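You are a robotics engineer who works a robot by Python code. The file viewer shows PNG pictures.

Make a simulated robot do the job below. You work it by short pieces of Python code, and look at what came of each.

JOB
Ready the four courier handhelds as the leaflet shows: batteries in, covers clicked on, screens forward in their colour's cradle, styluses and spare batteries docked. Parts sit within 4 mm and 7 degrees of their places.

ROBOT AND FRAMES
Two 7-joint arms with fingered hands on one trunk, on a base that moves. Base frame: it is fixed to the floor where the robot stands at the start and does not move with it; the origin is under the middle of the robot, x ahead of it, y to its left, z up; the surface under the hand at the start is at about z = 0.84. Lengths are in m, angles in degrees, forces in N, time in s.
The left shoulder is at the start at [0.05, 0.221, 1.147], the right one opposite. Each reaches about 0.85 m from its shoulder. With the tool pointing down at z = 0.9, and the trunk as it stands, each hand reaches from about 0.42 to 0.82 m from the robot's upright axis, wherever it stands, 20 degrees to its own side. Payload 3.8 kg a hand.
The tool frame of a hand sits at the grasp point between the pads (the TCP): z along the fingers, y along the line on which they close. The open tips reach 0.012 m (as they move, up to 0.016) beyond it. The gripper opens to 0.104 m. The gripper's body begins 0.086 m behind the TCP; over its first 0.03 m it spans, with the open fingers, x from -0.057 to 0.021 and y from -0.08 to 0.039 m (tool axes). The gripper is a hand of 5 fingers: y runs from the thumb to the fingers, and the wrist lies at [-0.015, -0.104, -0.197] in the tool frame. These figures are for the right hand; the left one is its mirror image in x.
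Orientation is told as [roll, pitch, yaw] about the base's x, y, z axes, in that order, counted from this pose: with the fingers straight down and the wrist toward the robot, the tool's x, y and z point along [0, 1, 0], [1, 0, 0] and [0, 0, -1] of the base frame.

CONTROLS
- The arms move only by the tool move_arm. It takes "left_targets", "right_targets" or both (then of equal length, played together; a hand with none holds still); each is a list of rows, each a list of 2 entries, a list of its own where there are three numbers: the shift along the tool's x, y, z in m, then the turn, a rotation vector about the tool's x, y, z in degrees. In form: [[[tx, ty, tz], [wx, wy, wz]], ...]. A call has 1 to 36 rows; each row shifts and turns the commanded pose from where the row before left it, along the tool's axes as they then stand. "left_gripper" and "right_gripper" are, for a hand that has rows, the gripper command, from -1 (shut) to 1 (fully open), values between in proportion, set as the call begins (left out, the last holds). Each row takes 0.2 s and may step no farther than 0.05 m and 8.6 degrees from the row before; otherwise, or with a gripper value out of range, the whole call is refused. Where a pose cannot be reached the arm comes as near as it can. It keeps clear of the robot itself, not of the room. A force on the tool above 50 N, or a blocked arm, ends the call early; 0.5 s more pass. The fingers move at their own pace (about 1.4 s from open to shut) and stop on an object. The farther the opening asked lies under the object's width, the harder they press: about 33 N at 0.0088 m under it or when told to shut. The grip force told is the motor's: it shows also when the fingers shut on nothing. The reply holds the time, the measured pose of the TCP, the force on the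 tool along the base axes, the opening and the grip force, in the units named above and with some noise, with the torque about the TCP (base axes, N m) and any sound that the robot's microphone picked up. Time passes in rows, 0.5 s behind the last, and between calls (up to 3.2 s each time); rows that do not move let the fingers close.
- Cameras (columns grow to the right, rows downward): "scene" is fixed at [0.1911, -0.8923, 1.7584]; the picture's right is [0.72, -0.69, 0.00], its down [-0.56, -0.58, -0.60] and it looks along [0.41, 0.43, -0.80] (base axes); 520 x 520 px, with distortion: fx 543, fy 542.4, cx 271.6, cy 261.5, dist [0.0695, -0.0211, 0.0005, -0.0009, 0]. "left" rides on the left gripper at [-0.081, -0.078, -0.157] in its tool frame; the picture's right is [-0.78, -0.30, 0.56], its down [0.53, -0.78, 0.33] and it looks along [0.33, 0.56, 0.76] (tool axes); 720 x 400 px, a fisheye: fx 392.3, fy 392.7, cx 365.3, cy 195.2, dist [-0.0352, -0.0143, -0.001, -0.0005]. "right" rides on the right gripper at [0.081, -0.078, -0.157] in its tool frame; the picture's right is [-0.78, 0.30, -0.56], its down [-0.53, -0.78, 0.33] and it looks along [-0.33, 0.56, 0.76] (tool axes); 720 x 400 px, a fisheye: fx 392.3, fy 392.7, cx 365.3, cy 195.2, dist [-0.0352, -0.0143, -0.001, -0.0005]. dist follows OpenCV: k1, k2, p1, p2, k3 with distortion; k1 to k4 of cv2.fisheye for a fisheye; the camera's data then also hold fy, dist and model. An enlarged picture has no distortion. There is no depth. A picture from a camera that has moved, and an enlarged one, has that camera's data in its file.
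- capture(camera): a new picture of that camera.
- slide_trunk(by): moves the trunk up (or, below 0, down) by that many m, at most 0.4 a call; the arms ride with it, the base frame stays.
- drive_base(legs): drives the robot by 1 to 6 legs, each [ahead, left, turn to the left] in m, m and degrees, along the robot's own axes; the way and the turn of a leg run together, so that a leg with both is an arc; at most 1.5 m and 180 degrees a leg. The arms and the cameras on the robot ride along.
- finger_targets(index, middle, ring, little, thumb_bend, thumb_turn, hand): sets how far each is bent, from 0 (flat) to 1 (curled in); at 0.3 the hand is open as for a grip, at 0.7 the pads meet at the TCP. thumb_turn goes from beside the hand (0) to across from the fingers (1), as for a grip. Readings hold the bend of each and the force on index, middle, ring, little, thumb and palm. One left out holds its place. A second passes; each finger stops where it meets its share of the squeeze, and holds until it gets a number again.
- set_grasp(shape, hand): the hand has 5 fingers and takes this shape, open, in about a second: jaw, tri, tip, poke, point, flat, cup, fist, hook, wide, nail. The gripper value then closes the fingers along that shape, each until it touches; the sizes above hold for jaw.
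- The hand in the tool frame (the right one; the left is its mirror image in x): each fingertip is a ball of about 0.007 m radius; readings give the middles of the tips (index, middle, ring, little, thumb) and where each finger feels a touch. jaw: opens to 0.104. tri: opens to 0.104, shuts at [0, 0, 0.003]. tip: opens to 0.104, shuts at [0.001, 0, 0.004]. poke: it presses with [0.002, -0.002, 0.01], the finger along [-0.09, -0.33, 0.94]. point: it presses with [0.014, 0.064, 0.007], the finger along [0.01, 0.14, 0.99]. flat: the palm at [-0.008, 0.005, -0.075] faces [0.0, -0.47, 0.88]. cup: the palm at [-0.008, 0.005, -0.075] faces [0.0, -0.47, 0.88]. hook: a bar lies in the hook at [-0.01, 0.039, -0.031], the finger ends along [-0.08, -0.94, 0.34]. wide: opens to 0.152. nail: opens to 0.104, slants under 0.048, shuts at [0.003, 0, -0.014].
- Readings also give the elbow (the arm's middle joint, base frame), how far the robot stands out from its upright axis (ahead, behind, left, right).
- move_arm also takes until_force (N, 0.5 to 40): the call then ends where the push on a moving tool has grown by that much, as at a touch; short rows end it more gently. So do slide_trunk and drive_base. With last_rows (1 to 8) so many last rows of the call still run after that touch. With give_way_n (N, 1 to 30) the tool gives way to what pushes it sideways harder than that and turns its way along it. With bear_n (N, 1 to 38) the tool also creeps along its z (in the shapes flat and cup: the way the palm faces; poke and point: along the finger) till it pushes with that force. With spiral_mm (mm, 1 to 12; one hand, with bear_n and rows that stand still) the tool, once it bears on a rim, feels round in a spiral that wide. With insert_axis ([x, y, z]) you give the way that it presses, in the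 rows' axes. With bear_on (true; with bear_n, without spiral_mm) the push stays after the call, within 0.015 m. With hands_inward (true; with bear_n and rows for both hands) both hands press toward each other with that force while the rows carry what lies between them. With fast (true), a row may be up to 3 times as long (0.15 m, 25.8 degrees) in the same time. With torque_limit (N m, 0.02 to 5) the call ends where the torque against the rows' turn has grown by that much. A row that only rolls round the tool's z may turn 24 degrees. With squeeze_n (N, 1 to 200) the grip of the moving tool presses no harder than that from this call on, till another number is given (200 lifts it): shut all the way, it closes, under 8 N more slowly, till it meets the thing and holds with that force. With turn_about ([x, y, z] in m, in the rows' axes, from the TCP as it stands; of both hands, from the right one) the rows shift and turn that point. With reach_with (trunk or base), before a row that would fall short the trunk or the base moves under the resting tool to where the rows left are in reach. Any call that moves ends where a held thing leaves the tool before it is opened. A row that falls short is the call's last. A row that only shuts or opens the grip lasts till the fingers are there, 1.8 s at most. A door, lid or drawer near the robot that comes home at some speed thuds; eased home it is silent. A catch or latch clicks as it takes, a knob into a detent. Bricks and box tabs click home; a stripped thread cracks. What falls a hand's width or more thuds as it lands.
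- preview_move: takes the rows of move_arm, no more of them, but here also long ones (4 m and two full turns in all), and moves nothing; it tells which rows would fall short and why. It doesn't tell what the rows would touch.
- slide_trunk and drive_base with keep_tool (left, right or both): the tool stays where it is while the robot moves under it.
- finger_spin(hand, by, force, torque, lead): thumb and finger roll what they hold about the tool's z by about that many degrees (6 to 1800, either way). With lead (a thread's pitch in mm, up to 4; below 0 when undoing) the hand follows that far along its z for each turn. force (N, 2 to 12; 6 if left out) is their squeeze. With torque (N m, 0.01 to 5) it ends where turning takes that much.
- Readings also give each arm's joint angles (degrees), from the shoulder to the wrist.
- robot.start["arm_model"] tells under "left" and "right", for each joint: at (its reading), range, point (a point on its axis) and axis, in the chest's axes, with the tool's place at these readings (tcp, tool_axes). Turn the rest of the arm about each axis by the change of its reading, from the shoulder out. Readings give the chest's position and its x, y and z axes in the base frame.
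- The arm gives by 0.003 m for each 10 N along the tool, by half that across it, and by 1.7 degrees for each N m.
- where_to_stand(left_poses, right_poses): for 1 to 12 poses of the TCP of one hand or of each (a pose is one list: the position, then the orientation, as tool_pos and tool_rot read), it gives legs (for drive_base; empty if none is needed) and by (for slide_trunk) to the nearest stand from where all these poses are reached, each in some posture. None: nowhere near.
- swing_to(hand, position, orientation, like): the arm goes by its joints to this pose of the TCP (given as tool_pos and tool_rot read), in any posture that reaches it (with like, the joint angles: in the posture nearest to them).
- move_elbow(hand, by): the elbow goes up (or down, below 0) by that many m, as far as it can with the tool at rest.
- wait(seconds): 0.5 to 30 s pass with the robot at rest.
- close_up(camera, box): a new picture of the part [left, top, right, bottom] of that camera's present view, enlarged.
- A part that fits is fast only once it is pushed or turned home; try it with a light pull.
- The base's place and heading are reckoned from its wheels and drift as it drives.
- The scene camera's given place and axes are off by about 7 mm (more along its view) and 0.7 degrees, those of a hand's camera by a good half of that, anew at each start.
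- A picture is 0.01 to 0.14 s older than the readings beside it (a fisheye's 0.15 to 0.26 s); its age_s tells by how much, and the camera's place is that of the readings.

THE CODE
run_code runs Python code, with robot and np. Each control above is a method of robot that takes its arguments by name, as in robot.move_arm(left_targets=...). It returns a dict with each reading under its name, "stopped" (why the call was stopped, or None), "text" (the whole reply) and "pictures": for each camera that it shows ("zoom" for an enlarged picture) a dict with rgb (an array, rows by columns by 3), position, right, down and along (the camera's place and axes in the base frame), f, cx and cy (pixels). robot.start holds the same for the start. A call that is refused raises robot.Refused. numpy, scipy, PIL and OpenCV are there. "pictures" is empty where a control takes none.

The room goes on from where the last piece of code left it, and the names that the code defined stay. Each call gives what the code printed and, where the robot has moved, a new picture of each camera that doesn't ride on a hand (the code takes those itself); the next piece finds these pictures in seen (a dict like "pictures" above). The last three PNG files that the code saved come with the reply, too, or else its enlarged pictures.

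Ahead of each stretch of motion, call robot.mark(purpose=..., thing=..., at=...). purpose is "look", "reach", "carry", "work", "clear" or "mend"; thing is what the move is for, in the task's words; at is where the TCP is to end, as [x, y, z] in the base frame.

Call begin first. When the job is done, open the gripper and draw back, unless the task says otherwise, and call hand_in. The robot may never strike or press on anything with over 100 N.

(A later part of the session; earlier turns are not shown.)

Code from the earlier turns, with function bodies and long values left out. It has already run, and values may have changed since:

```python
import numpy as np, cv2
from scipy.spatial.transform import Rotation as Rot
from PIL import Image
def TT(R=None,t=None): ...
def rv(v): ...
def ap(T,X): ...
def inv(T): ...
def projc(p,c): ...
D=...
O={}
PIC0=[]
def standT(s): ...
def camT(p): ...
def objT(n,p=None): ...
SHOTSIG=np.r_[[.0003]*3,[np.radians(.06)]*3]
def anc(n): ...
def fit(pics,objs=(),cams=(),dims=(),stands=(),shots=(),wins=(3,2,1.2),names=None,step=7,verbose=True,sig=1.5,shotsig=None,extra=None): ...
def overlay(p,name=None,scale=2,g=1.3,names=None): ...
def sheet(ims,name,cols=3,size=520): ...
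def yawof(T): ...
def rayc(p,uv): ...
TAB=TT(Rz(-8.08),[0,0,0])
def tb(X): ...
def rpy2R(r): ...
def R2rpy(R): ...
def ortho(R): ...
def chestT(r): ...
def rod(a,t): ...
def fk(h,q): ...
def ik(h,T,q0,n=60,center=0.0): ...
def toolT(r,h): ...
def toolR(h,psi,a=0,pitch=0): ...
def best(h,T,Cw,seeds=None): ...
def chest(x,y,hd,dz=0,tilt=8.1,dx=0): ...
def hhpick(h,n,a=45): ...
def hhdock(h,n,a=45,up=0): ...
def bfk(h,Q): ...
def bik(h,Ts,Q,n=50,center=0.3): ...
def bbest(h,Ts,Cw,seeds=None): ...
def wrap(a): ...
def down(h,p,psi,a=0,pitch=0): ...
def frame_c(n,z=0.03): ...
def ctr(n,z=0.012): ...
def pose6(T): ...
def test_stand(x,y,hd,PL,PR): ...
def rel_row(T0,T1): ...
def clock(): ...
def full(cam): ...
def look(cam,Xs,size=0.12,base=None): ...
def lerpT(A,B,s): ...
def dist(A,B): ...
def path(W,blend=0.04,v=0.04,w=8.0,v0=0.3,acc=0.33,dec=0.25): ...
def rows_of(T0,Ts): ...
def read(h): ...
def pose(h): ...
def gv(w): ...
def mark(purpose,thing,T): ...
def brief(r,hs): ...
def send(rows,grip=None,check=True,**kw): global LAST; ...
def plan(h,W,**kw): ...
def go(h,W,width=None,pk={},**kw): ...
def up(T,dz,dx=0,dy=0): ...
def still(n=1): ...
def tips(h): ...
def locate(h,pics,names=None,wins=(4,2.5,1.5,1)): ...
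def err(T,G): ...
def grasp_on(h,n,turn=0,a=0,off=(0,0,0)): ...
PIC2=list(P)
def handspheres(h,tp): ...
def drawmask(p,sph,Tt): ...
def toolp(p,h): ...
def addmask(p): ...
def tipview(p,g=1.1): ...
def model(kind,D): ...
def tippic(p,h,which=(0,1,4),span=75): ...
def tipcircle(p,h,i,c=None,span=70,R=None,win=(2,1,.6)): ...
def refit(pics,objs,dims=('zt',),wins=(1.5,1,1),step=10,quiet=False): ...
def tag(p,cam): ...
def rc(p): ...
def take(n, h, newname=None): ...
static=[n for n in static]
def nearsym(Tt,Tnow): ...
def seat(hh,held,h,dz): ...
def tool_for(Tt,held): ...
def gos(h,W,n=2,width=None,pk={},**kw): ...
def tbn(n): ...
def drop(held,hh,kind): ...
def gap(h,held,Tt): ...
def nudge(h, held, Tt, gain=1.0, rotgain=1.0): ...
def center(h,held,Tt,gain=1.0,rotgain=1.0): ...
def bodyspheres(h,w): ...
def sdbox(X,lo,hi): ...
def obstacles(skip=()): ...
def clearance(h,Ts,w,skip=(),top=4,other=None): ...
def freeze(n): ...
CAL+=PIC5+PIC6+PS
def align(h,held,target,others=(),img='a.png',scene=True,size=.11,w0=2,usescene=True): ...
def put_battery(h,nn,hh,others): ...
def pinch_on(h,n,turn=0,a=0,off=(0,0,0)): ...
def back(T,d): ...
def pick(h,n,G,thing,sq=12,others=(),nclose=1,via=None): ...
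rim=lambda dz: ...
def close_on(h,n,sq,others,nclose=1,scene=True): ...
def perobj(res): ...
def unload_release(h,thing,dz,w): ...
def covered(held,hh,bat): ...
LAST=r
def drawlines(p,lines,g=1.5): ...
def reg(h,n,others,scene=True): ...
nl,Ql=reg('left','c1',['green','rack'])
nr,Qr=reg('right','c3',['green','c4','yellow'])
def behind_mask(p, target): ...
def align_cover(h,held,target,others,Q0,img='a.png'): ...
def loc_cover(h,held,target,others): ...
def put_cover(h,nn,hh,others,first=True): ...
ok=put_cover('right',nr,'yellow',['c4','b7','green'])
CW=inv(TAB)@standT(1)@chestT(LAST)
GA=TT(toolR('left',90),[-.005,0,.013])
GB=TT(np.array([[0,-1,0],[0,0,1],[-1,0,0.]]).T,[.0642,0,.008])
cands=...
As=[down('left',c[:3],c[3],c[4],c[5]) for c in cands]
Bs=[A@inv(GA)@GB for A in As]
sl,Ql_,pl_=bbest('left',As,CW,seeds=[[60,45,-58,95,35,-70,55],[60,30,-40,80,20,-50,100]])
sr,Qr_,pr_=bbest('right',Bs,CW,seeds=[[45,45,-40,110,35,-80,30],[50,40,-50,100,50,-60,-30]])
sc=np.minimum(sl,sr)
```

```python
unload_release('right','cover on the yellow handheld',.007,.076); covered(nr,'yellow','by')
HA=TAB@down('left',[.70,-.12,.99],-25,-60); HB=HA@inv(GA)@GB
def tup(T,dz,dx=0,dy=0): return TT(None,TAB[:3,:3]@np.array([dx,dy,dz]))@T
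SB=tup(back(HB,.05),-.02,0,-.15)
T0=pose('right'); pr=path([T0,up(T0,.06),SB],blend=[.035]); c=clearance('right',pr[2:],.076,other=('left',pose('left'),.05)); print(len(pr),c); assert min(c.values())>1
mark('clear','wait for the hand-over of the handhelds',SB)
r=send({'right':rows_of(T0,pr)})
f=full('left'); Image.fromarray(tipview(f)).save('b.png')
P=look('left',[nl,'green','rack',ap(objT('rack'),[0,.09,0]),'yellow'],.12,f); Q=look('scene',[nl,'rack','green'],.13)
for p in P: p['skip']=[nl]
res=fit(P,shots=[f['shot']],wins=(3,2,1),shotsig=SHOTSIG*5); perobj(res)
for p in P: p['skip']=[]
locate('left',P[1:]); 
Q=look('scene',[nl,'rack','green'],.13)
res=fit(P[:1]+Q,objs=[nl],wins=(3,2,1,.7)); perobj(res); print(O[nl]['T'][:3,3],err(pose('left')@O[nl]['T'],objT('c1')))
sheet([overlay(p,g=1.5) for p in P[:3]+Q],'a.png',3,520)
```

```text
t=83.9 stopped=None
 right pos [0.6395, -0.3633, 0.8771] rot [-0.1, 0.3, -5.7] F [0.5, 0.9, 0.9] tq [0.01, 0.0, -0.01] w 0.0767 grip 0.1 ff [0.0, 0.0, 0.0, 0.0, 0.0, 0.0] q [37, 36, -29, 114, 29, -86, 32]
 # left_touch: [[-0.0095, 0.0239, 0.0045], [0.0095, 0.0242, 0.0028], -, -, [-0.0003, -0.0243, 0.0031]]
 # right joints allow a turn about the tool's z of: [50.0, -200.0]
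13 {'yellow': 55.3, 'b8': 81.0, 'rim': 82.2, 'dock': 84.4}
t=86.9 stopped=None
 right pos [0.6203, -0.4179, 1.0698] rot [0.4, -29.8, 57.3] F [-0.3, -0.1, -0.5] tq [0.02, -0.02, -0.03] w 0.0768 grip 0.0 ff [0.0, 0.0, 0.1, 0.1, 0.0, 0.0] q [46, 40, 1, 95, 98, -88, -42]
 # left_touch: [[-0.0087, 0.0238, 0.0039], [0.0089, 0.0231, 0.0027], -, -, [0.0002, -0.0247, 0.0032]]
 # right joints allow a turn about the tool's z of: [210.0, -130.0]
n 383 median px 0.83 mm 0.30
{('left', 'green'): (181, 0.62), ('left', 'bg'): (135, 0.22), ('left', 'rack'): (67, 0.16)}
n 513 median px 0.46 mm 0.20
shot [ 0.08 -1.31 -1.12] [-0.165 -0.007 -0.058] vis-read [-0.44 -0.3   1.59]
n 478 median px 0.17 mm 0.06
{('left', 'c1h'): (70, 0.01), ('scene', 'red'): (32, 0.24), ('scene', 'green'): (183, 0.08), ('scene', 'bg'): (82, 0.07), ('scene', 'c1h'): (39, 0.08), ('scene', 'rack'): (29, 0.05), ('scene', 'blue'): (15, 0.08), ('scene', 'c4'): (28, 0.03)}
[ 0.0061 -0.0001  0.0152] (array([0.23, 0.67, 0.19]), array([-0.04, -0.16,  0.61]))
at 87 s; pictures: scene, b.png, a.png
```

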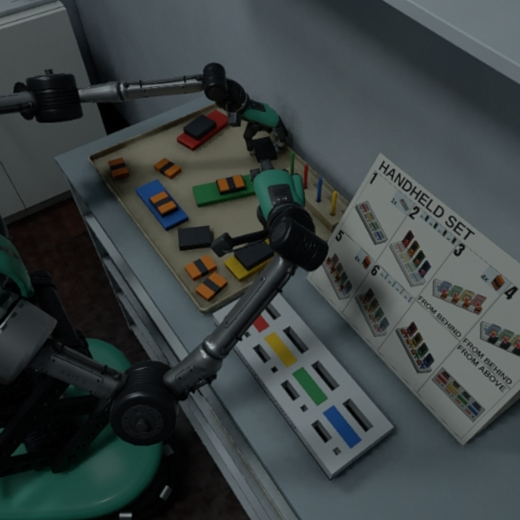

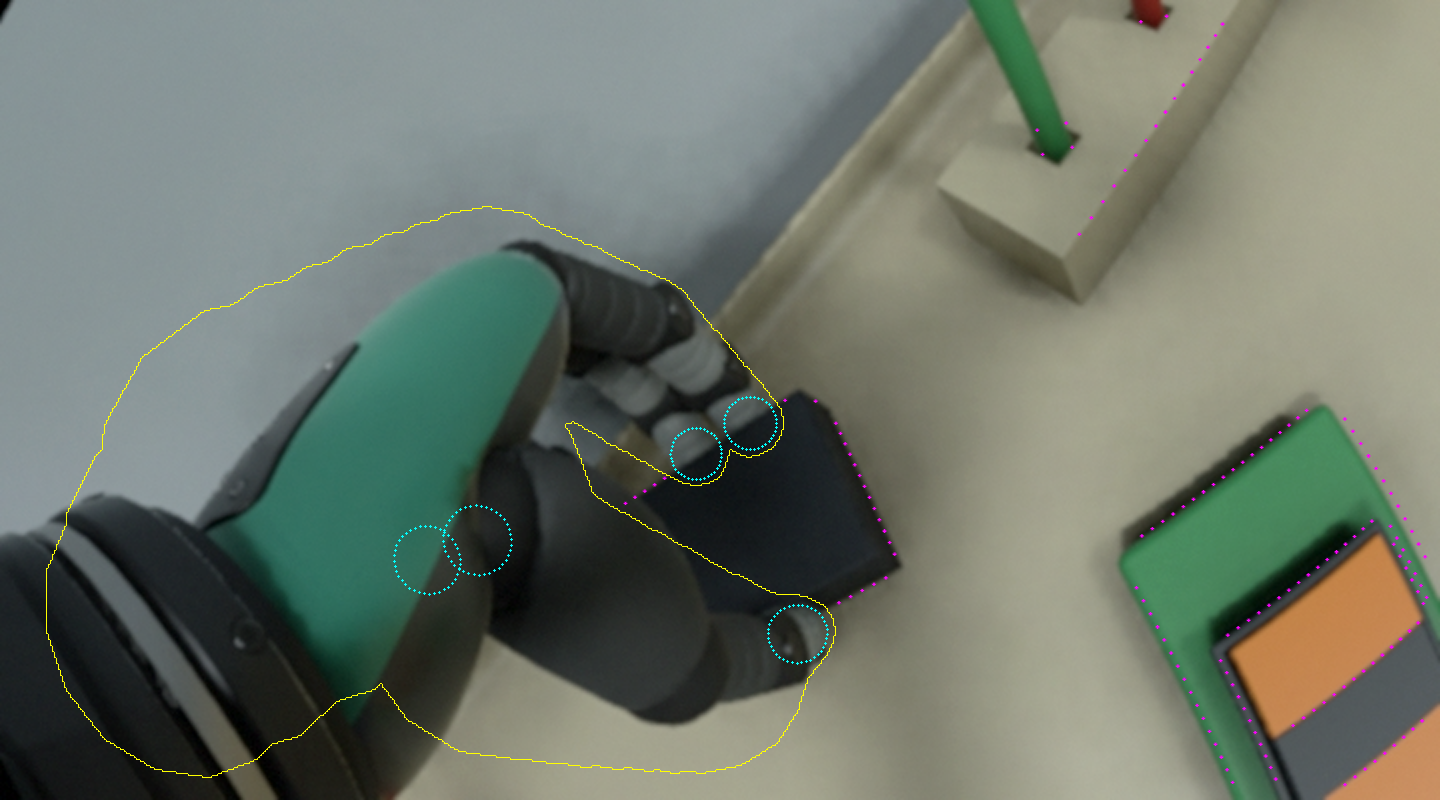

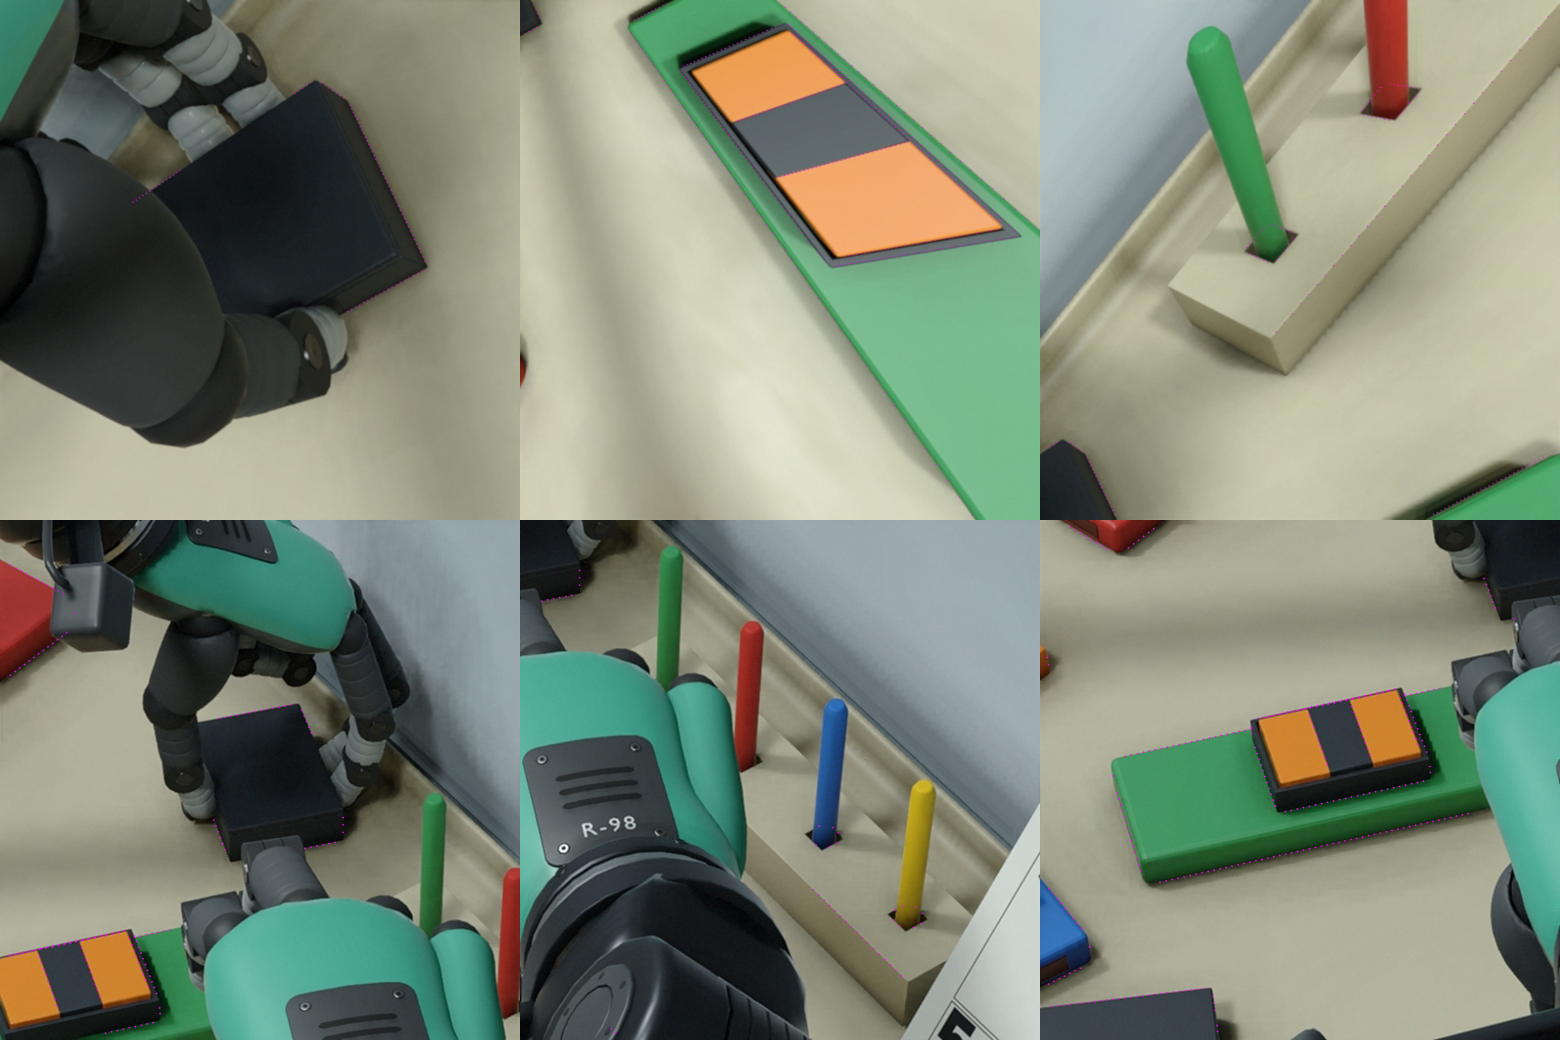

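```python
s1=open('/workdir/fitlib.py').read()
s1=s1.replace("L,W,H=D['hL'],D['hW'],D['hH']; lo,hi=[-L/2,-W/2,0],[L/2,W/2,H]","L,W,H=D['hL'],D['hW'],D['hH']; lo,hi=[-L/2,-W/2,D['hz']],[L/2,W/2,H]")
open('/workdir/fitlib.py','w').write(s1); D['hz']=0.0005
_m=model; ns={}; exec(s1,globals()); _model=model; model=_m
names=[n for n in static if O[n]['kind']=='hh']
res=fit(CAL,objs=[n for n in names if '#' in n],dims=['hL','hW','hH','hr','hz','fx','fH','fL','fW'],names=names,wins=(1.2,.8,.6,.6),step=8); perobj(res)
print({k:round(D[k]*1000,2) for k in ['hL','hW','hH','hr','hz','fx','fH','fL','fW']})
Image.fromarray(overlay(PIC2[3],g=1.4)).save('a.png'); Image.fromarray(overlay(PIC0[30],g=1.5)).save('b.png')
```

```text
n 10559 median px 0.22 mm 0.08
{('scene', 'red#36'): (302, 0.09), ('scene', 'blue#44'): (378, 0.05), ('scene', 'green#35'): (526, 0.06), ('scene', 'yellow#41'): (633, 0.06), ('left', 'red#36'): (528, 0.08), ('left', 'green#35'): (2143, 0.07), ('left', 'blue#44'): (1009, 0.06), ('left', 'yellow#41'): (1191, 0.13), ('right', 'red#36'): (63, 0.16), ('right', 'green#35'): (732, 0.09), ('right', 'blue#44'): (537, 0.06), ('right', 'yellow#41'): (1690, 0.06), ('right', 'green'): (417, 0.09), ('left', 'red'): (297, 0.37), ('scene', 'red'): (113, 0.34)}
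{'hL': np.float64(144.9), 'hW': np.float64(57.71), 'hH': np.float64(16.4), 'hr': np.float64(3.37), 'hz': np.float64(-0.39), 'fx': np.float64(13.92), 'fH': np.float64(11.08), 'fL': np.float64(61.17), 'fW': np.float64(41.17)}
at 87 s; pictures: a.png, b.png
```

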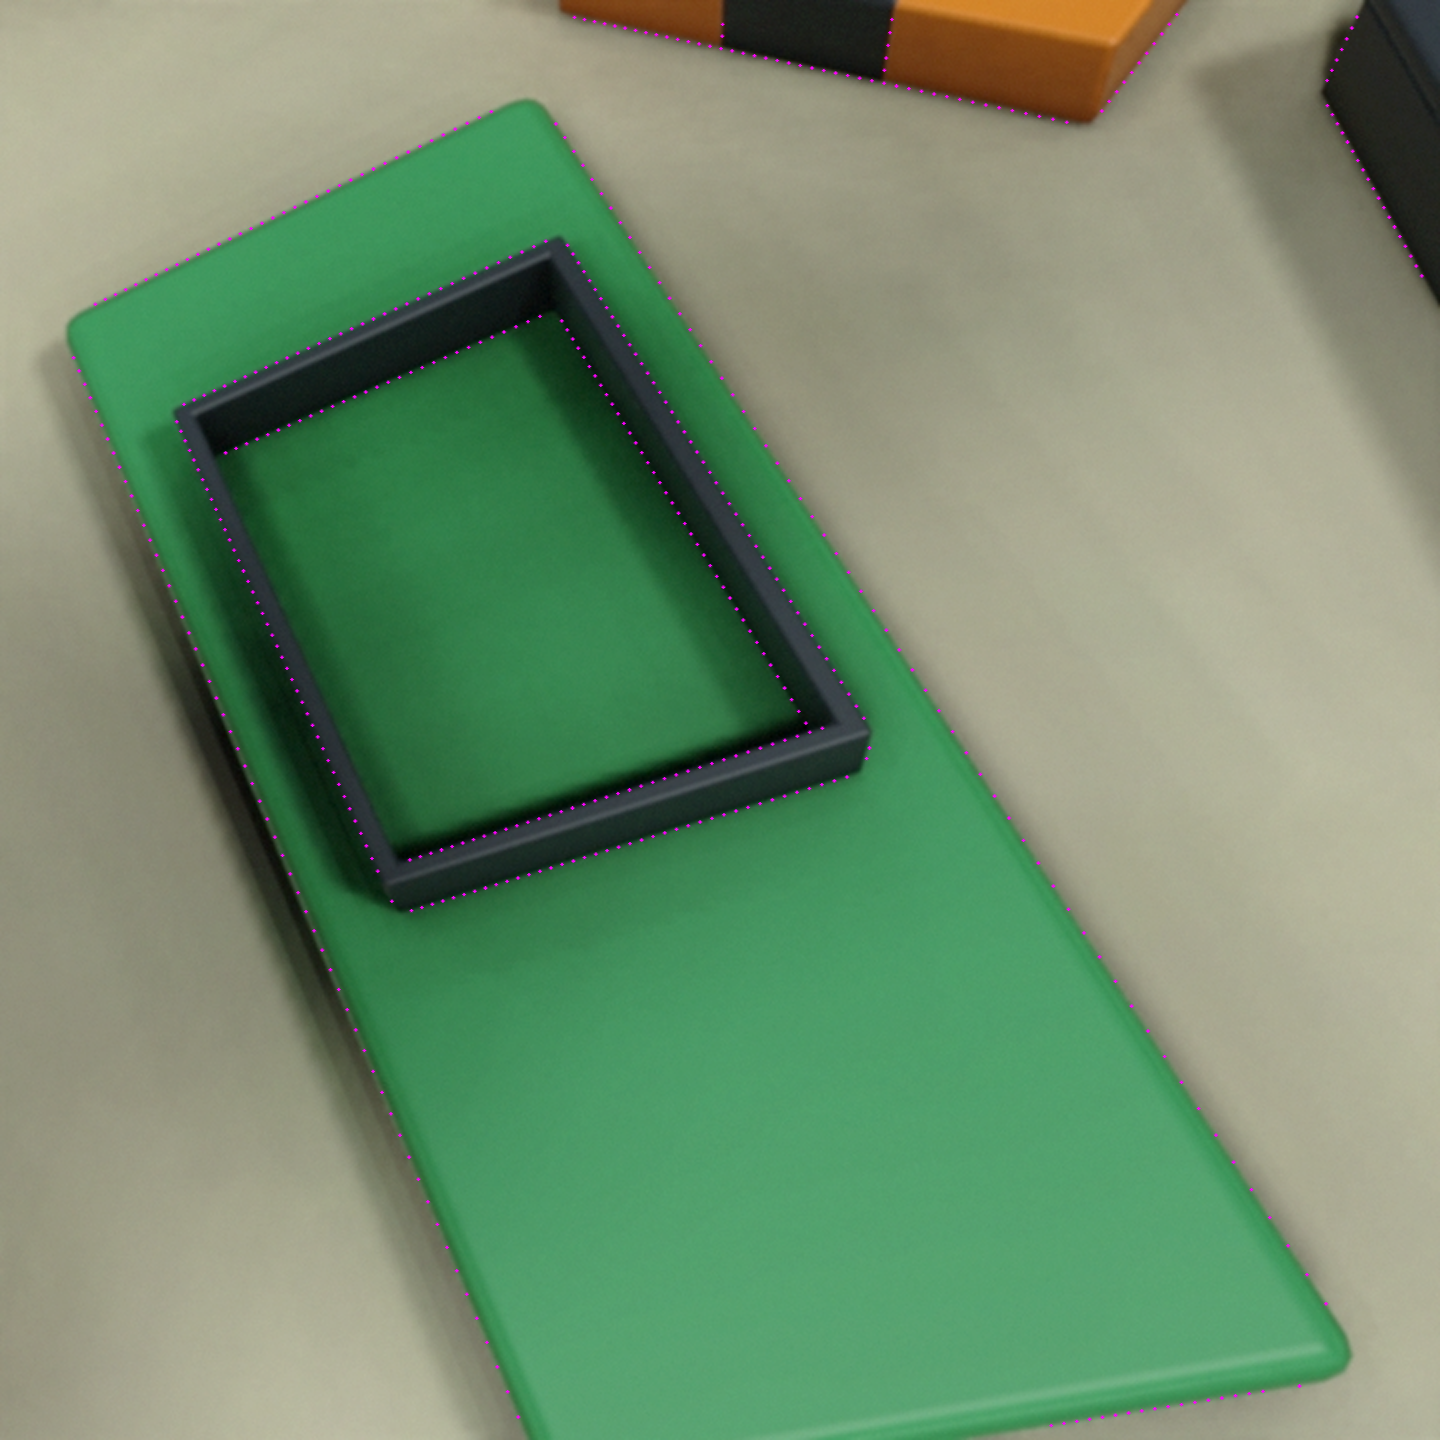

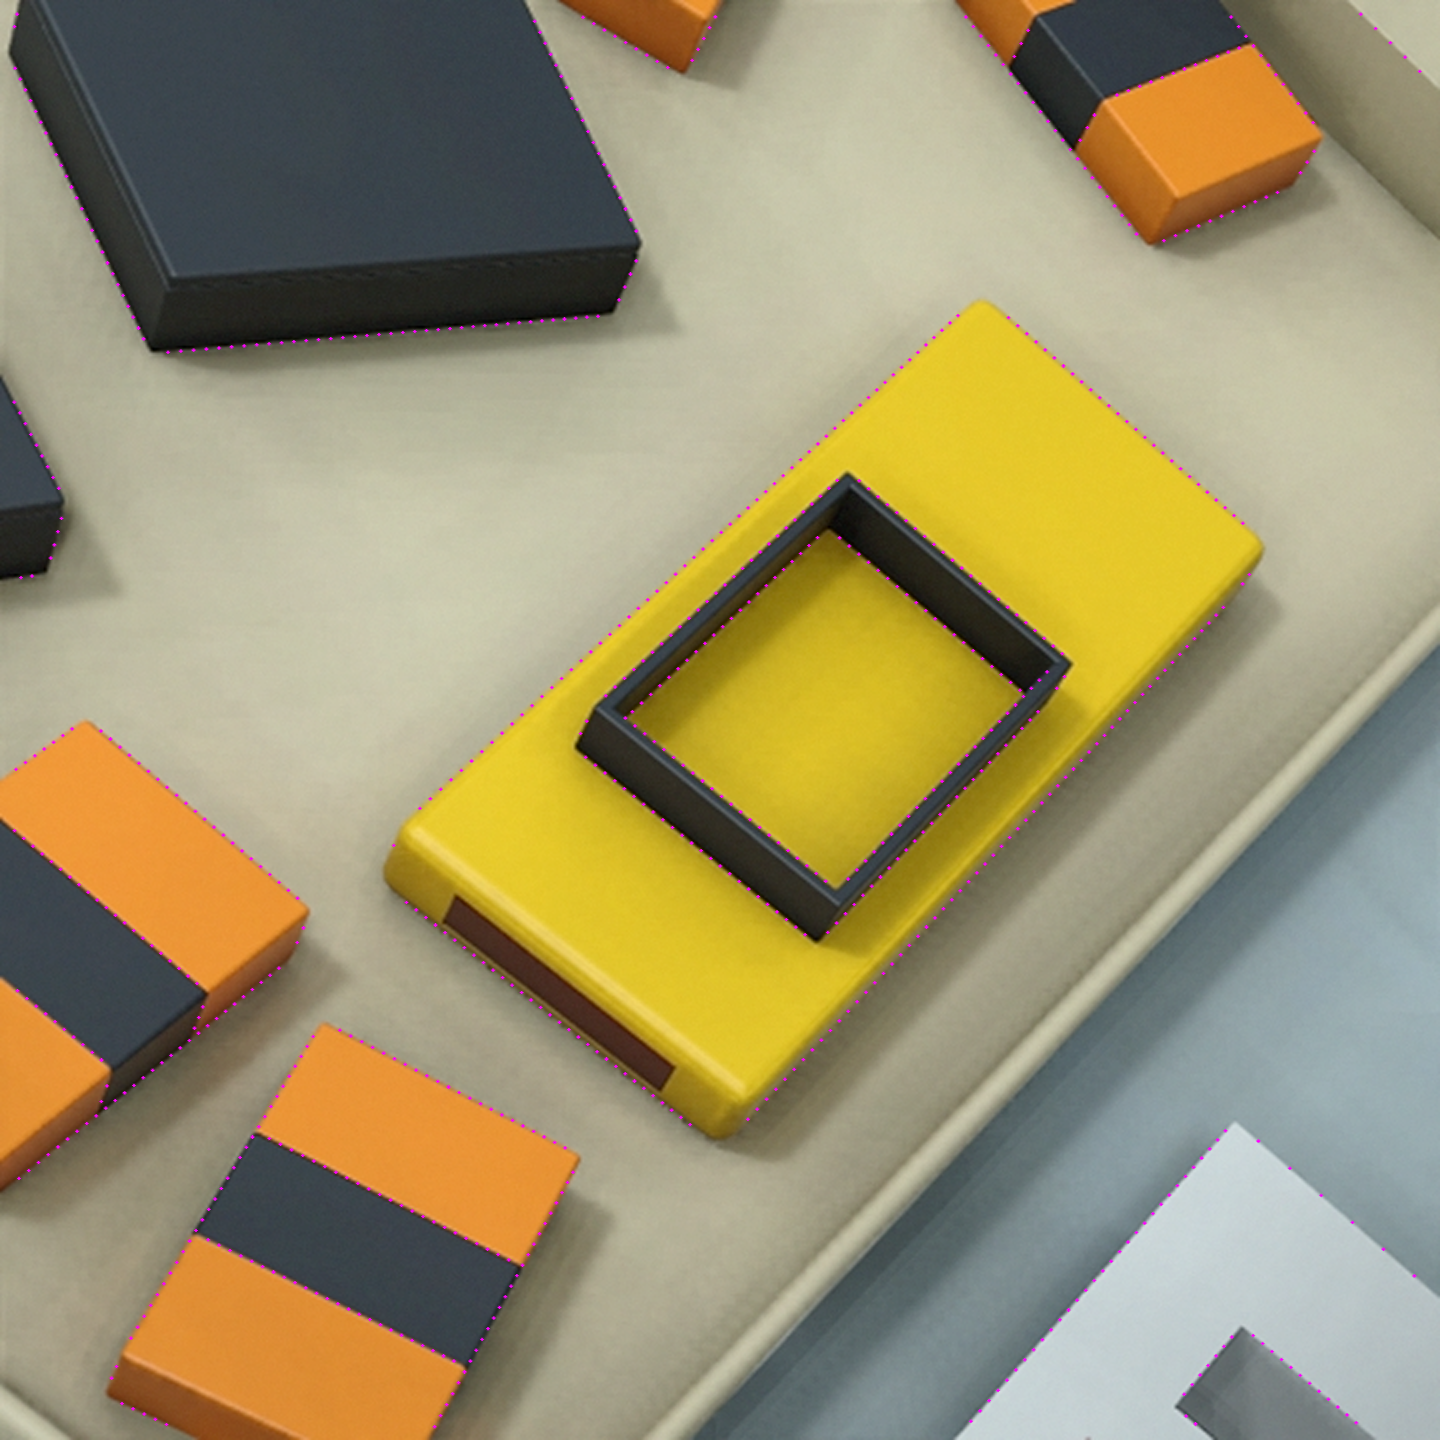

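```python
D['hz']=-.0001
R_=look('right',['blue','c4','b7','b3','green','red'],.14); locate('right',R_,names=['c4','b7','b8','b3','b4'])
Q=look('scene',['blue','green','red'],.15)
res=fit(R_+Q,objs=['blue','bb','green','bg','red','yellow'],wins=(1.5,1,.7)); perobj(res)
for b in('bb','bg'): print(b,O[b]['T'][:3,3]-[D['fx'],0,D['hH']],Rot.from_matrix(O[b]['T'][:3,:3]).as_rotvec(degrees=True))
G=tool_for(seat('blue',nl,'left',D['bH']+.004),nl); T0=pose('left')
pl=path([T0,tup(T0,.065,-.012),up(G,.024),G],blend=[.03,.016],v=.035); c=clearance('left',pl,.048,other=('right',pose('right'),.076)); print(c); assert min(c.values())>1
mark('carry','cover onto the blue handheld',up(G,-.018))
r=send({'left':rows_of(T0,pl)+still(3)})
P,Q=align_cover('left',nl,'blue',['c4','b7','green'],None); e=gap('left',nl,seat('blue',nl,'left',D['bH']))
```

```text
n 1046 median px 0.22 mm 0.08
shot [-1.1  -1.58  1.89] [-0.278  0.468  0.203] vis-read [ 2.38  1.69 -0.81]
n 3350 median px 0.23 mm 0.08
{('right', 'green'): (329, 0.07), ('right', 'blue'): (501, 0.07), ('right', 'b3'): (210, 0.05), ('right', 'b4'): (123, 0.06), ('right', 'c4'): (266, 0.07), ('right', 'bb'): (214, 0.03), ('right', 'yellow'): (102, 0.13), ('right', 'b7'): (294, 0.12), ('right', 'b8'): (153, 0.12), ('right', 'dock'): (27, 0.07), ('right', 'red'): (259, 0.09), ('right', 'bg'): (73, 0.07), ('scene', 'green'): (170, 0.12), ('scene', 'blue'): (188, 0.07), ('scene', 'b3'): (103, 0.09), ('scene', 'b4'): (27, 0.05), ('scene', 'c4'): (63, 0.11), ('scene', 'bb'): (49, 0.03), ('scene', 'red'): (155, 0.14), ('scene', 'bg'): (41, 0.11), ('scene', 'c1h'): (3, 0.17)}
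bb [-0.0008 -0.0002 -0.0011] [-0.0888  0.1311  0.0872]
bg [ 0.0009  0.0022 -0.0019] [-2.3277 -0.5828 -0.7345]
{'rim': 12.8, 'blue': 13.2, 'bb': 13.3, 'top': 13.6}
t=90.2 stopped=None
 left pos [0.5867, -0.1239, 0.8931] rot [0.2, 0.4, -9.1] F [0.0, -0.4, -0.5] tq [0.0, -0.02, -0.02] w 0.0404 grip 20.1 ff [9.7, 9.9, 0.0, 0.0, 19.6, 0.0] q [63, 37, -68, 128, 31, -99, 76]
 # left_mean force: [0.13, -0.1, -0.23]
 # left_touch: [[-0.0091, 0.0239, 0.0043], [0.0091, 0.0239, 0.0032], -, -, [-0.0002, -0.0251, 0.0029]]
 # right_mean force: [-0.39, 0.14, 0.02]
 # left joints allow a turn about the tool's z of: [240.0, -90.0]
n 1579 median px 0.40 mm 0.10
shot [ 0.43  0.7  -0.07] [0.071 0.044 0.005] vis-read [-0.32  0.97 -0.04]
n 44 median px 0.17 mm 0.04
{('left', 'c1h'): (25, 0.04), ('scene', 'c1h'): (19, 0.05)}
change in hand (array([ 0.32, -0.34, -1.06]), array([0.95, 1.  , 0.14]))
err mm/deg (array([-0.48,  2.93,  4.22]), array([ 1.11,  0.71, -0.68])) in hand [ 0.0064 -0.0004  0.0142]
at 90 s; pictures: scene, a.png
```

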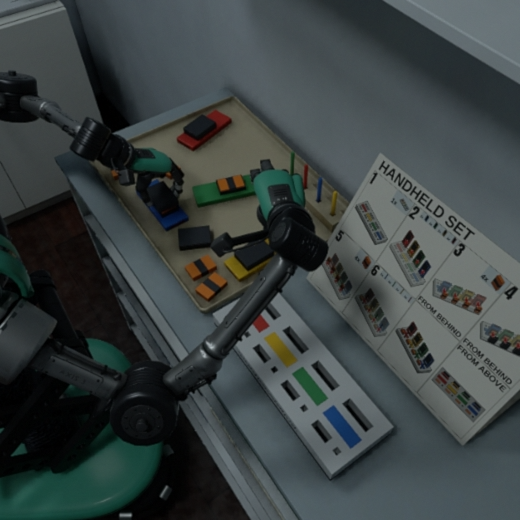

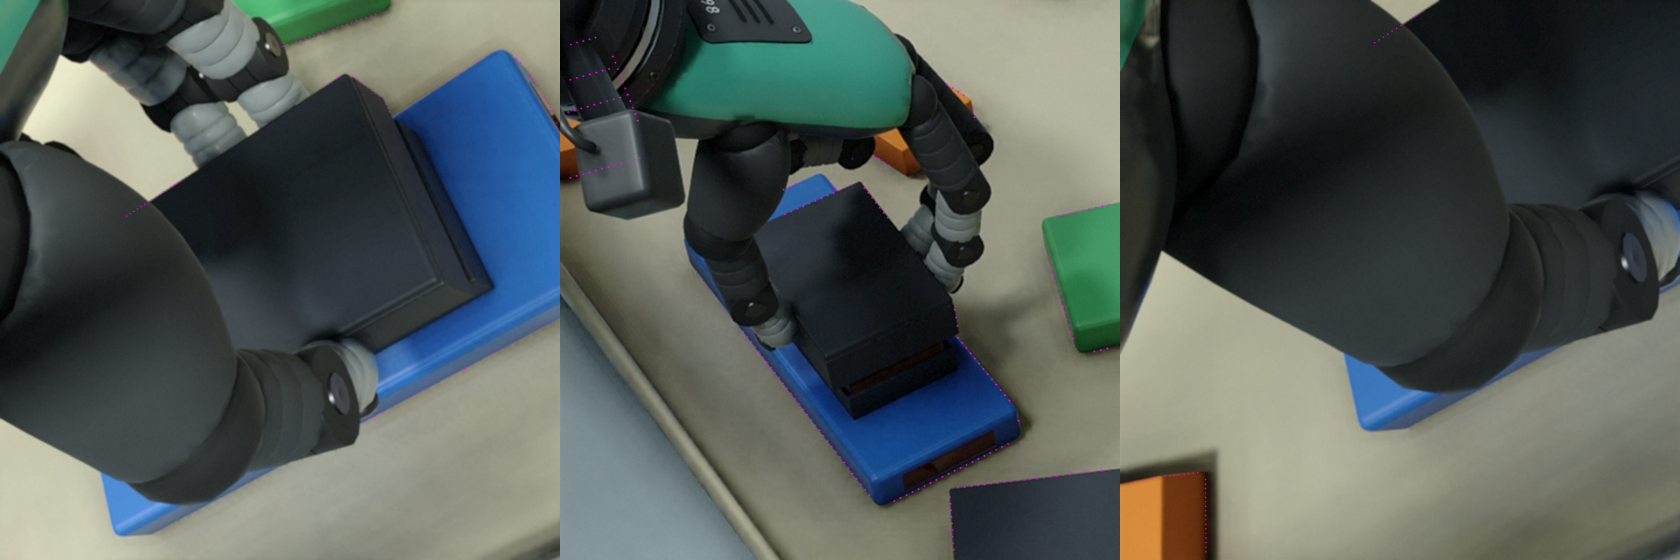

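```python
O['bg']['T']=TT(None,[D['fx'],0,D['hH']]); O['bb']['T']=TT(None,[D['fx'],0,D['hH']])
O[nl]['T'][:3,3]=[.0061,-.0001,.0152]; O[nl]['T'][:3,:3]=rv(-np.radians([.95,1,.14]))@O[nl]['T'][:3,:3]
Q=look('left',[nl],.11)+look('scene',[nl],.1)
T0=O[nl]['T'].copy(); res=fit(Q,objs=[nl],names=[nl],wins=(.7,.5,.5)); perobj(res); print(err(O[nl]['T'],T0))
e=gap('left',nl,seat('blue',nl,'left',D['bH']))
Image.fromarray(overlay(Q[1],g=2)).save('a.png'); Image.fromarray(overlay(Q[0],g=1.8)).save('b.png')
```

```text
n 121 median px 0.22 mm 0.04
{('left', 'c1h'): (79, 0.03), ('scene', 'c1h'): (42, 0.22)}
(array([ 0.17, -0.55, -1.37]), array([1.42, 0.57, 0.32]))
err mm/deg (array([-0.71,  2.86,  4.55]), array([ 0.76,  1.24, -0.85])) in hand [ 0.0063 -0.0006  0.0138]
at 90 s; pictures: a.png, b.png
```

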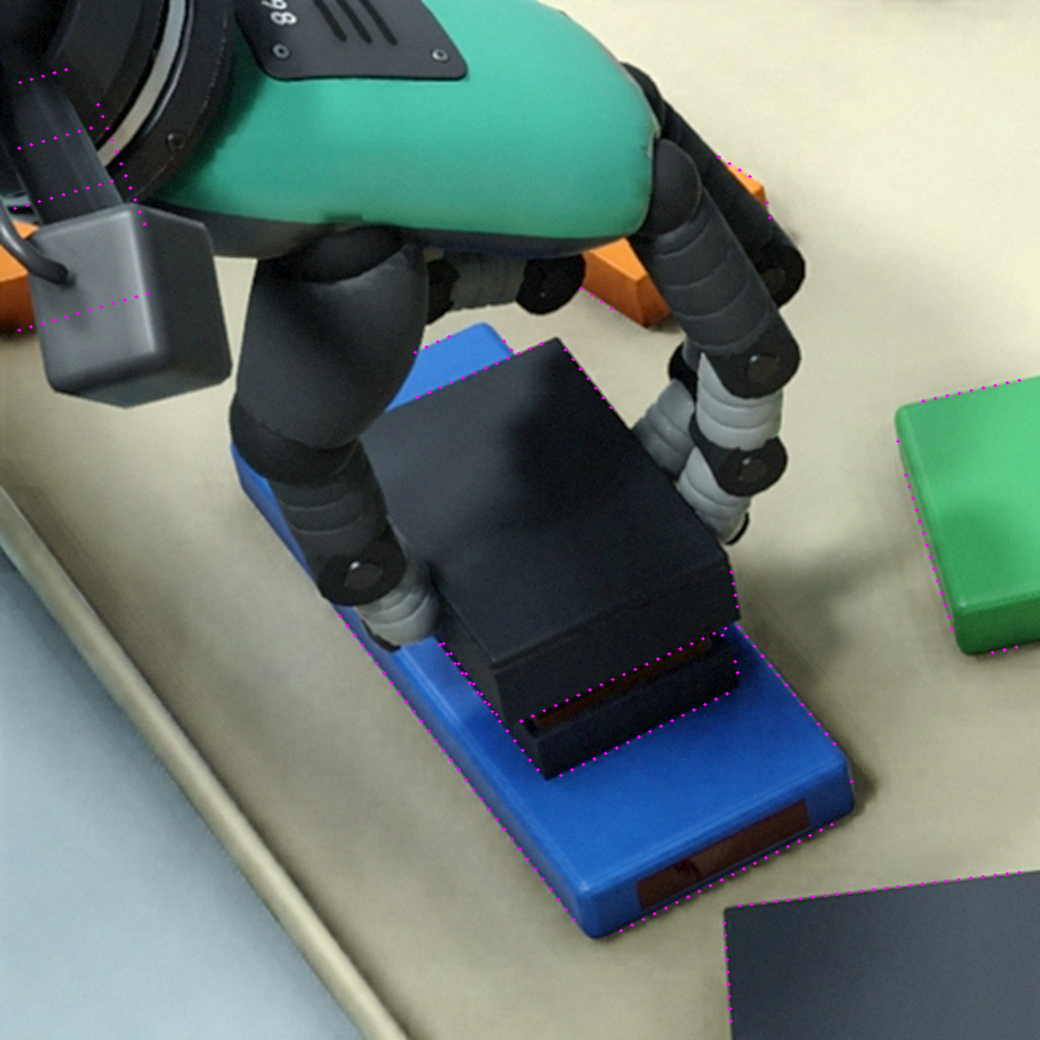

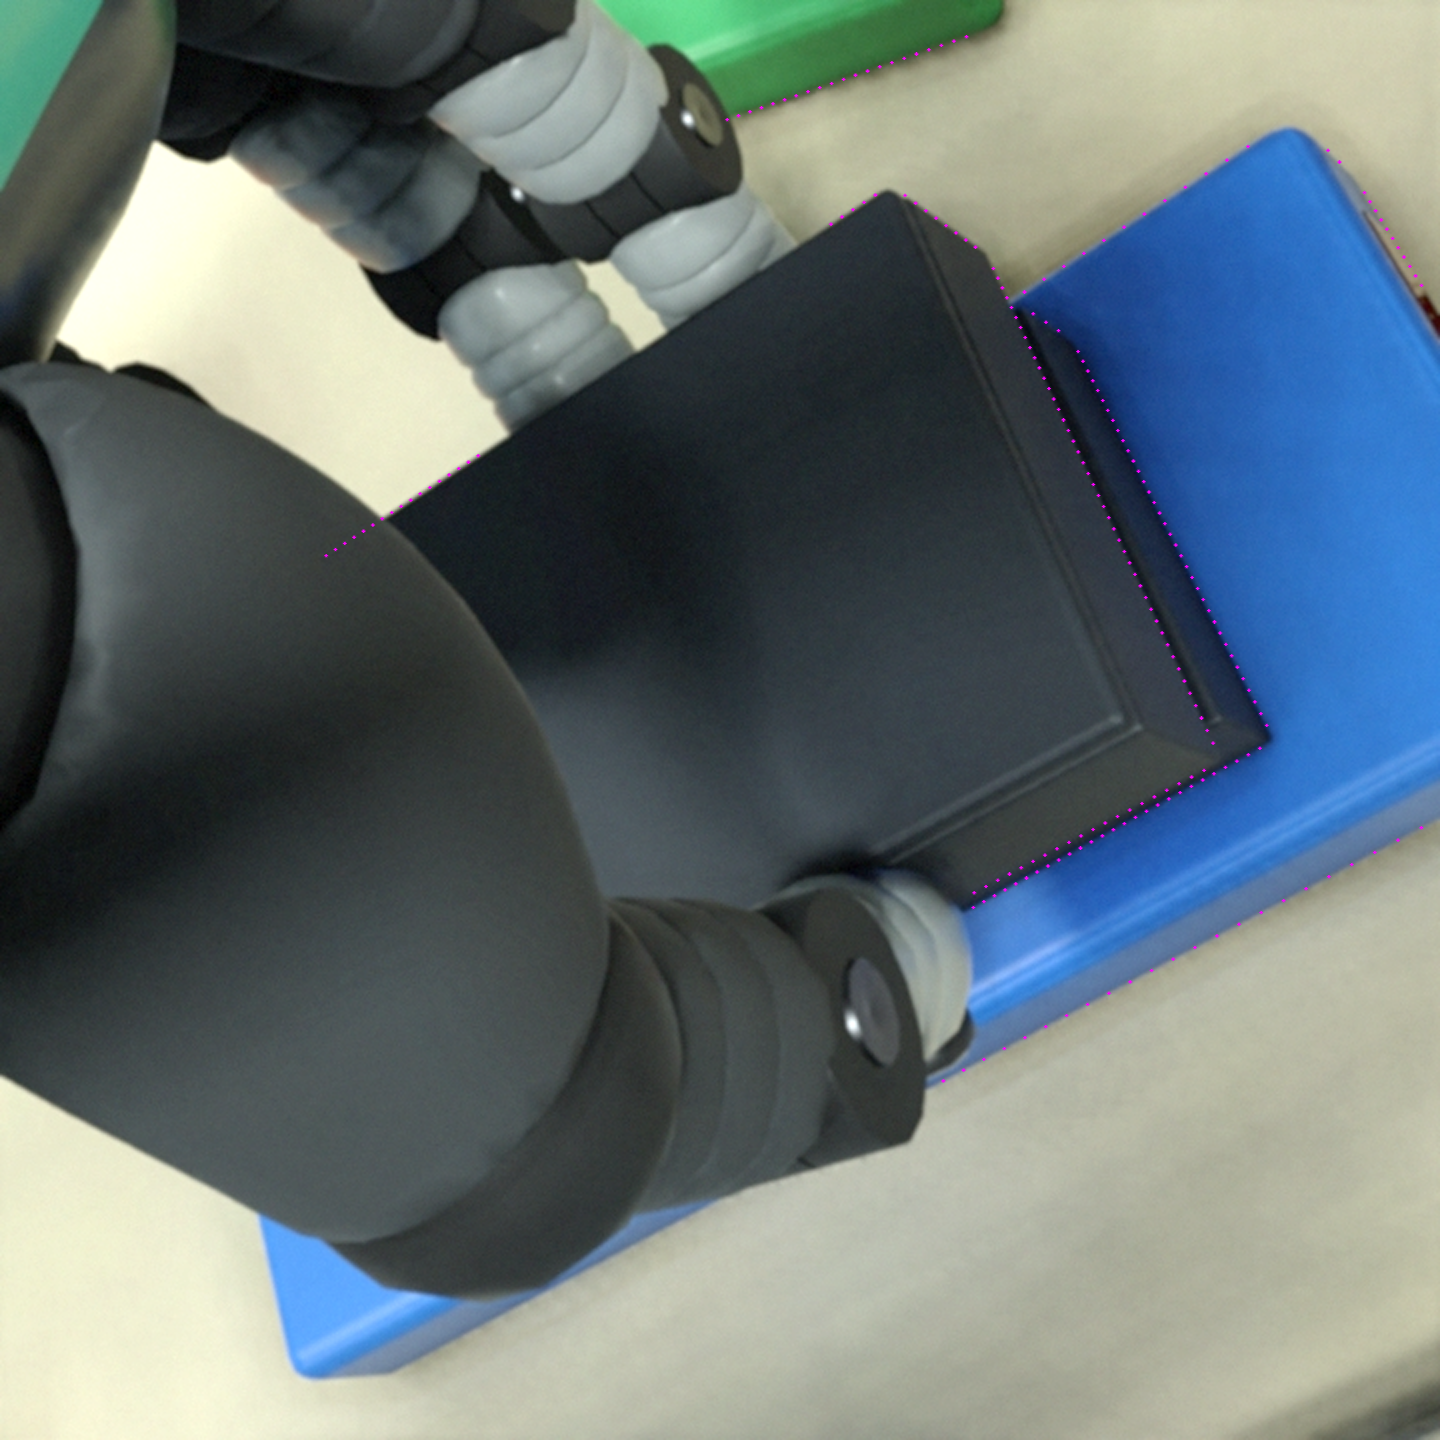

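```python
center('left',nl,seat('blue',nl,'left',D['bH']+.001),.9,.6); P=loc_cover('left',nl,'blue',['c4','b7','green'])
Q=look('left',[nl],.11)+look('scene',[nl],.1); res=fit(Q,objs=[nl],names=[nl],wins=(.6,.5)); perobj(res)
ok=put_cover('left',nl,'blue',['c4','b7','green'],first=False); print(ok)
```

```text
t=91.1 stopped=None
 left pos [0.5885, -0.1267, 0.8898] rot [-0.6, -0.3, -8.5] F [0.3, 0.4, 0.7] tq [0.01, 0.0, 0.06] w 0.0404 grip 19.9 ff [9.7, 9.9, 0.1, 0.0, 19.5, 0.0] q [62, 37, -68, 128, 29, -98, 77]
 # left_mean force: [0.24, 0.11, 0.23]
 # left_touch: [[-0.0089, 0.0244, 0.0038], [0.0092, 0.0247, 0.0028], -, -, [0.0, -0.0247, 0.003]]
 # right_mean force: [0.21, 0.25, 0.03]
 # left joints allow a turn about the tool's z of: [250.0, -90.0]
n 1557 median px 0.39 mm 0.09
shot [ 0.56 -0.1   0.21] [-0.107  0.078  0.015] vis-read [-1.52  1.21  0.47]
n 121 median px 0.22 mm 0.05
{('left', 'c1h'): (78, 0.03), ('scene', 'c1h'): (43, 0.17)}
err mm/deg (array([0.21, 0.11, 1.38]), array([-0.27,  0.1 , -0.25])) in hand [ 0.0063 -0.0004  0.0142]
t=93.7 stopped=stopped in row 10 (left hand): the force on the tool changed by as much as was asked; the commanded pose now lies on the row's line, as far along as the tool got
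 left pos [0.5879, -0.1268, 0.8733] rot [-0.2, -0.6, -8.4] F [0.0, 0.0, 2.6] tq [0.02, 0.12, -0.02] w 0.0408 grip 20.1 ff [9.9, 9.4, 0.0, 0.1, 19.2, 0.0] q [61, 37, -70, 127, 26, -97, 77]
 # left_touch: [[-0.0094, 0.0247, 0.0044], [0.0089, 0.0241, 0.003], -, -, [0.0001, -0.0243, 0.0031]]
 # left joints allow a turn about the tool's z of: [240.0, -90.0]
 # heard: snap
 # stopped in row 10 (left hand): the force on the tool changed by as much as was asked; the commanded pose now lies on the row's line, as far along as the tool got
n 1442 median px 0.43 mm 0.11
shot [-0.72  0.85  0.36] [ 0.143  0.015 -0.098] vis-read [-0.99  0.84  0.79]
err mm/deg (array([ 0.22, -0.3 , -0.68]), array([-0.06, -0.22, -0.31])) in hand [ 0.0063 -0.0004  0.0142]
True
at 94 s; pictures: scene, a.png
```

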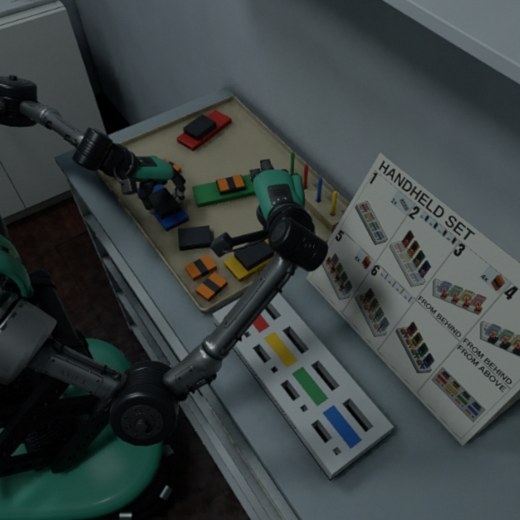

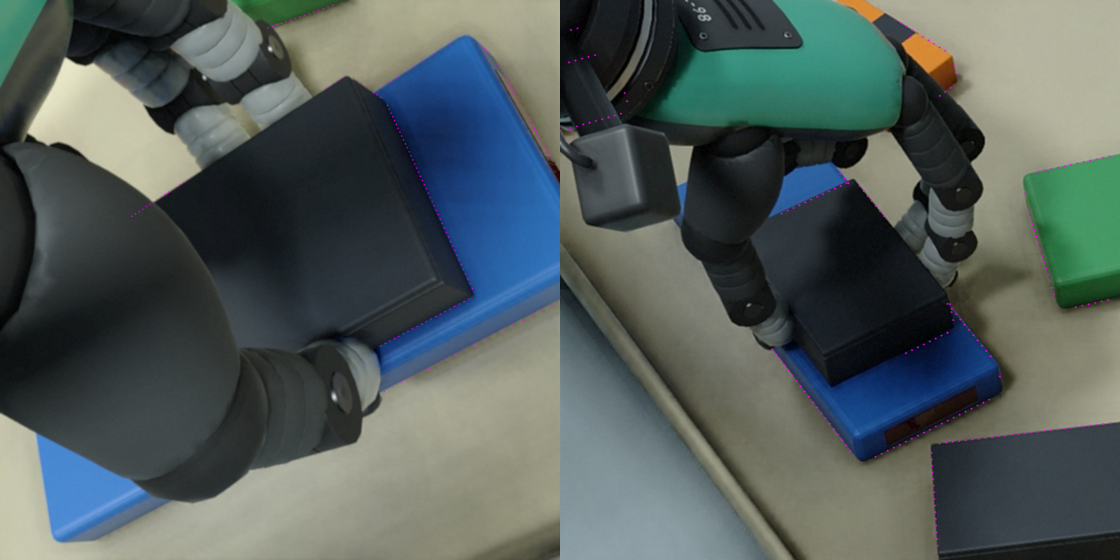

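```python
def safe(h,Ts,w,skip=(),lim=1):
    o='right' if h=='left' else 'left'
    c=clearance(h,Ts,w,skip,other=(o,pose(o),LAST[o+'_width'])); print('clear',c); assert min(c.values())>lim
unload_release('left','cover on the blue handheld',.002,.056); covered(nl,'blue','bb')
GL=grasp_on('left','c4',0,off=(0,0,.016)); TL=pose('left')
pl=path([TL,up(TL,.035),up(GL,.055),up(GL,.025)],blend=[.02,.02]); safe('left',pl[2:],.076); safe('left',GL,.076,['c4'])
mark('reach','cover for the green handheld',GL)
r=send({'left':rows_of(TL,pl)+still(1)},{'left':.076})
P=look('left',['c4','b7','b8','yellow','green'],.12); T=locate('left',P); print(err(T,GL))
r=go('left',[back(GL,.01),GL],pk=dict(v=.014,blend=.008))
nl,Q=close_on('left','c4',20,['b7','b8','yellow'])
assert 0.055<LAST['left_width']<0.07
G=tool_for(seat('green',nl,'left',D['bH']+.004),nl); T0=pose('left')
pl=path([T0,up(T0,.058),up(G,.02),G],blend=[.025,.014],v=.035); safe('left',pl,.068)
mark('carry','cover onto the green handheld',up(G,-.018))
r=send({'left':rows_of(T0,pl)+still(3)})
P=loc_cover('left',nl,'green',['yellow','rack']); Q=look('left',[nl],.11)+look('scene',[nl],.1); e=gap('left',nl,seat('green',nl,'left',D['bH']))
sheet([overlay(p,g=1.6) for p in Q+P[1:2]],'a.png',3,560)
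```

```text
t=94.8 stopped=None
 left pos [0.5878, -0.1266, 0.8739] rot [-0.2, -0.7, -8.4] F [-0.6, -0.6, -0.5] tq [-0.01, 0.0, -0.01] w 0.0555 grip 0.1 ff [0.0, 0.0, 0.0, 0.1, 0.1, 0.0] q [61, 37, -70, 127, 26, -97, 77]
 # left joints allow a turn about the tool's z of: [250.0, -90.0]
clear {'c4': 14.5, 'blue': 26.2, 'rim': 28.2, 'top': 29.0}
clear {'top': 4.0, 'rim': 16.6, 'blue': 25.1, 'b7': 40.6}
t=96.8 stopped=None
 left pos [0.583, -0.2347, 0.8861] rot [0.0, 0.0, -34.2] F [0.0, -0.6, 0.5] tq [0.0, -0.03, -0.02] w 0.0764 grip 0.1 ff [0.0, 0.0, 0.1, 0.0, 0.0, 0.1] q [67, 24, -72, 114, 34, -85, 56]
 # left joints allow a turn about the tool's z of: [210.0, -120.0]
n 1480 median px 0.31 mm 0.07
shot [-1.34  1.23 -2.78] [0.057 0.119 0.091] vis-read [-1.94  1.39  2.93]
(array([-0.77,  0.81, 28.86]), array([-0.09, -0.06,  0.14]))
t=98.1 stopped=None
 left pos [0.5826, -0.235, 0.8575] rot [0.0, 0.0, -34.2] F [0.2, 0.4, 0.1] tq [-0.03, -0.02, 0.02] w 0.0764 grip 0.1 ff [0.0, 0.0, 0.0, 0.1, 0.1, 0.0] q [64, 24, -74, 112, 31, -82, 56]
 # left joints allow a turn about the tool's z of: [210.0, -120.0]
t=99.6 stopped=None
 left pos [0.5825, -0.235, 0.8576] rot [0.0, 0.0, -34.2] F [-0.4, -0.1, -0.1] tq [0.02, 0.01, -0.03] w 0.0626 grip 19.1 ff [8.8, 9.5, 0.1, 0.0, 18.4, 0.0] q [64, 24, -74, 112, 31, -82, 56]
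 # left_mean force: [-0.03, -0.22, -0.04]
 # left_touch: [[-0.0088, 0.0342, 0.0039], [0.0082, 0.0346, 0.0033], -, -, [-0.0004, -0.0342, 0.0036]]
 # right_mean force: [0.19, -0.16, -0.05]
 # left joints allow a turn about the tool's z of: [210.0, -120.0]
n 1260 median px 0.33 mm 0.07
shot [-0.3   1.11 -1.  ] [0.046 0.023 0.081] vis-read [-0.37  0.65  1.12]
n 151 median px 0.16 mm 0.03
in hand [0.0005 0.0008 0.0147] moved (array([ 1.27, -0.35, -0.16]), array([-0.39, -0.82,  0.28]))
clear {'bg': 11.2, 'green': 12.0, 'top': 12.1, 'rim': 23.2}
t=102.4 stopped=None
 left pos [0.7352, -0.1769, 0.8918] rot [-0.3, 1.0, -26.4] F [-0.5, -1.2, -0.7] tq [-0.04, 0.01, -0.01] w 0.0607 grip 20.2 ff [9.6, 9.9, 0.1, 0.1, 19.6, 0.0] q [71, 26, -65, 92, 42, -74, 42]
 # left_mean force: [-0.15, -0.03, 0.1]
 # left_touch: [[-0.0083, 0.0335, 0.0045], [0.009, 0.0343, 0.0042], -, -, [-0.0005, -0.0347, 0.0032]]
 # right_mean force: [0.12, 0.06, 0.32]
 # left joints allow a turn about the tool's z of: [100.0, -110.0]
n 732 median px 0.24 mm 0.05
shot [-0.63 -0.01  0.74] [ 0.08  -0.002 -0.01 ] vis-read [-0.26 -0.58  0.17]
err mm/deg (array([ 0.3 , -0.57,  2.58]), array([-0.11,  0.16,  0.01])) in hand [0.0005 0.0008 0.0147]
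at 102 s; pictures: scene, a.png
```

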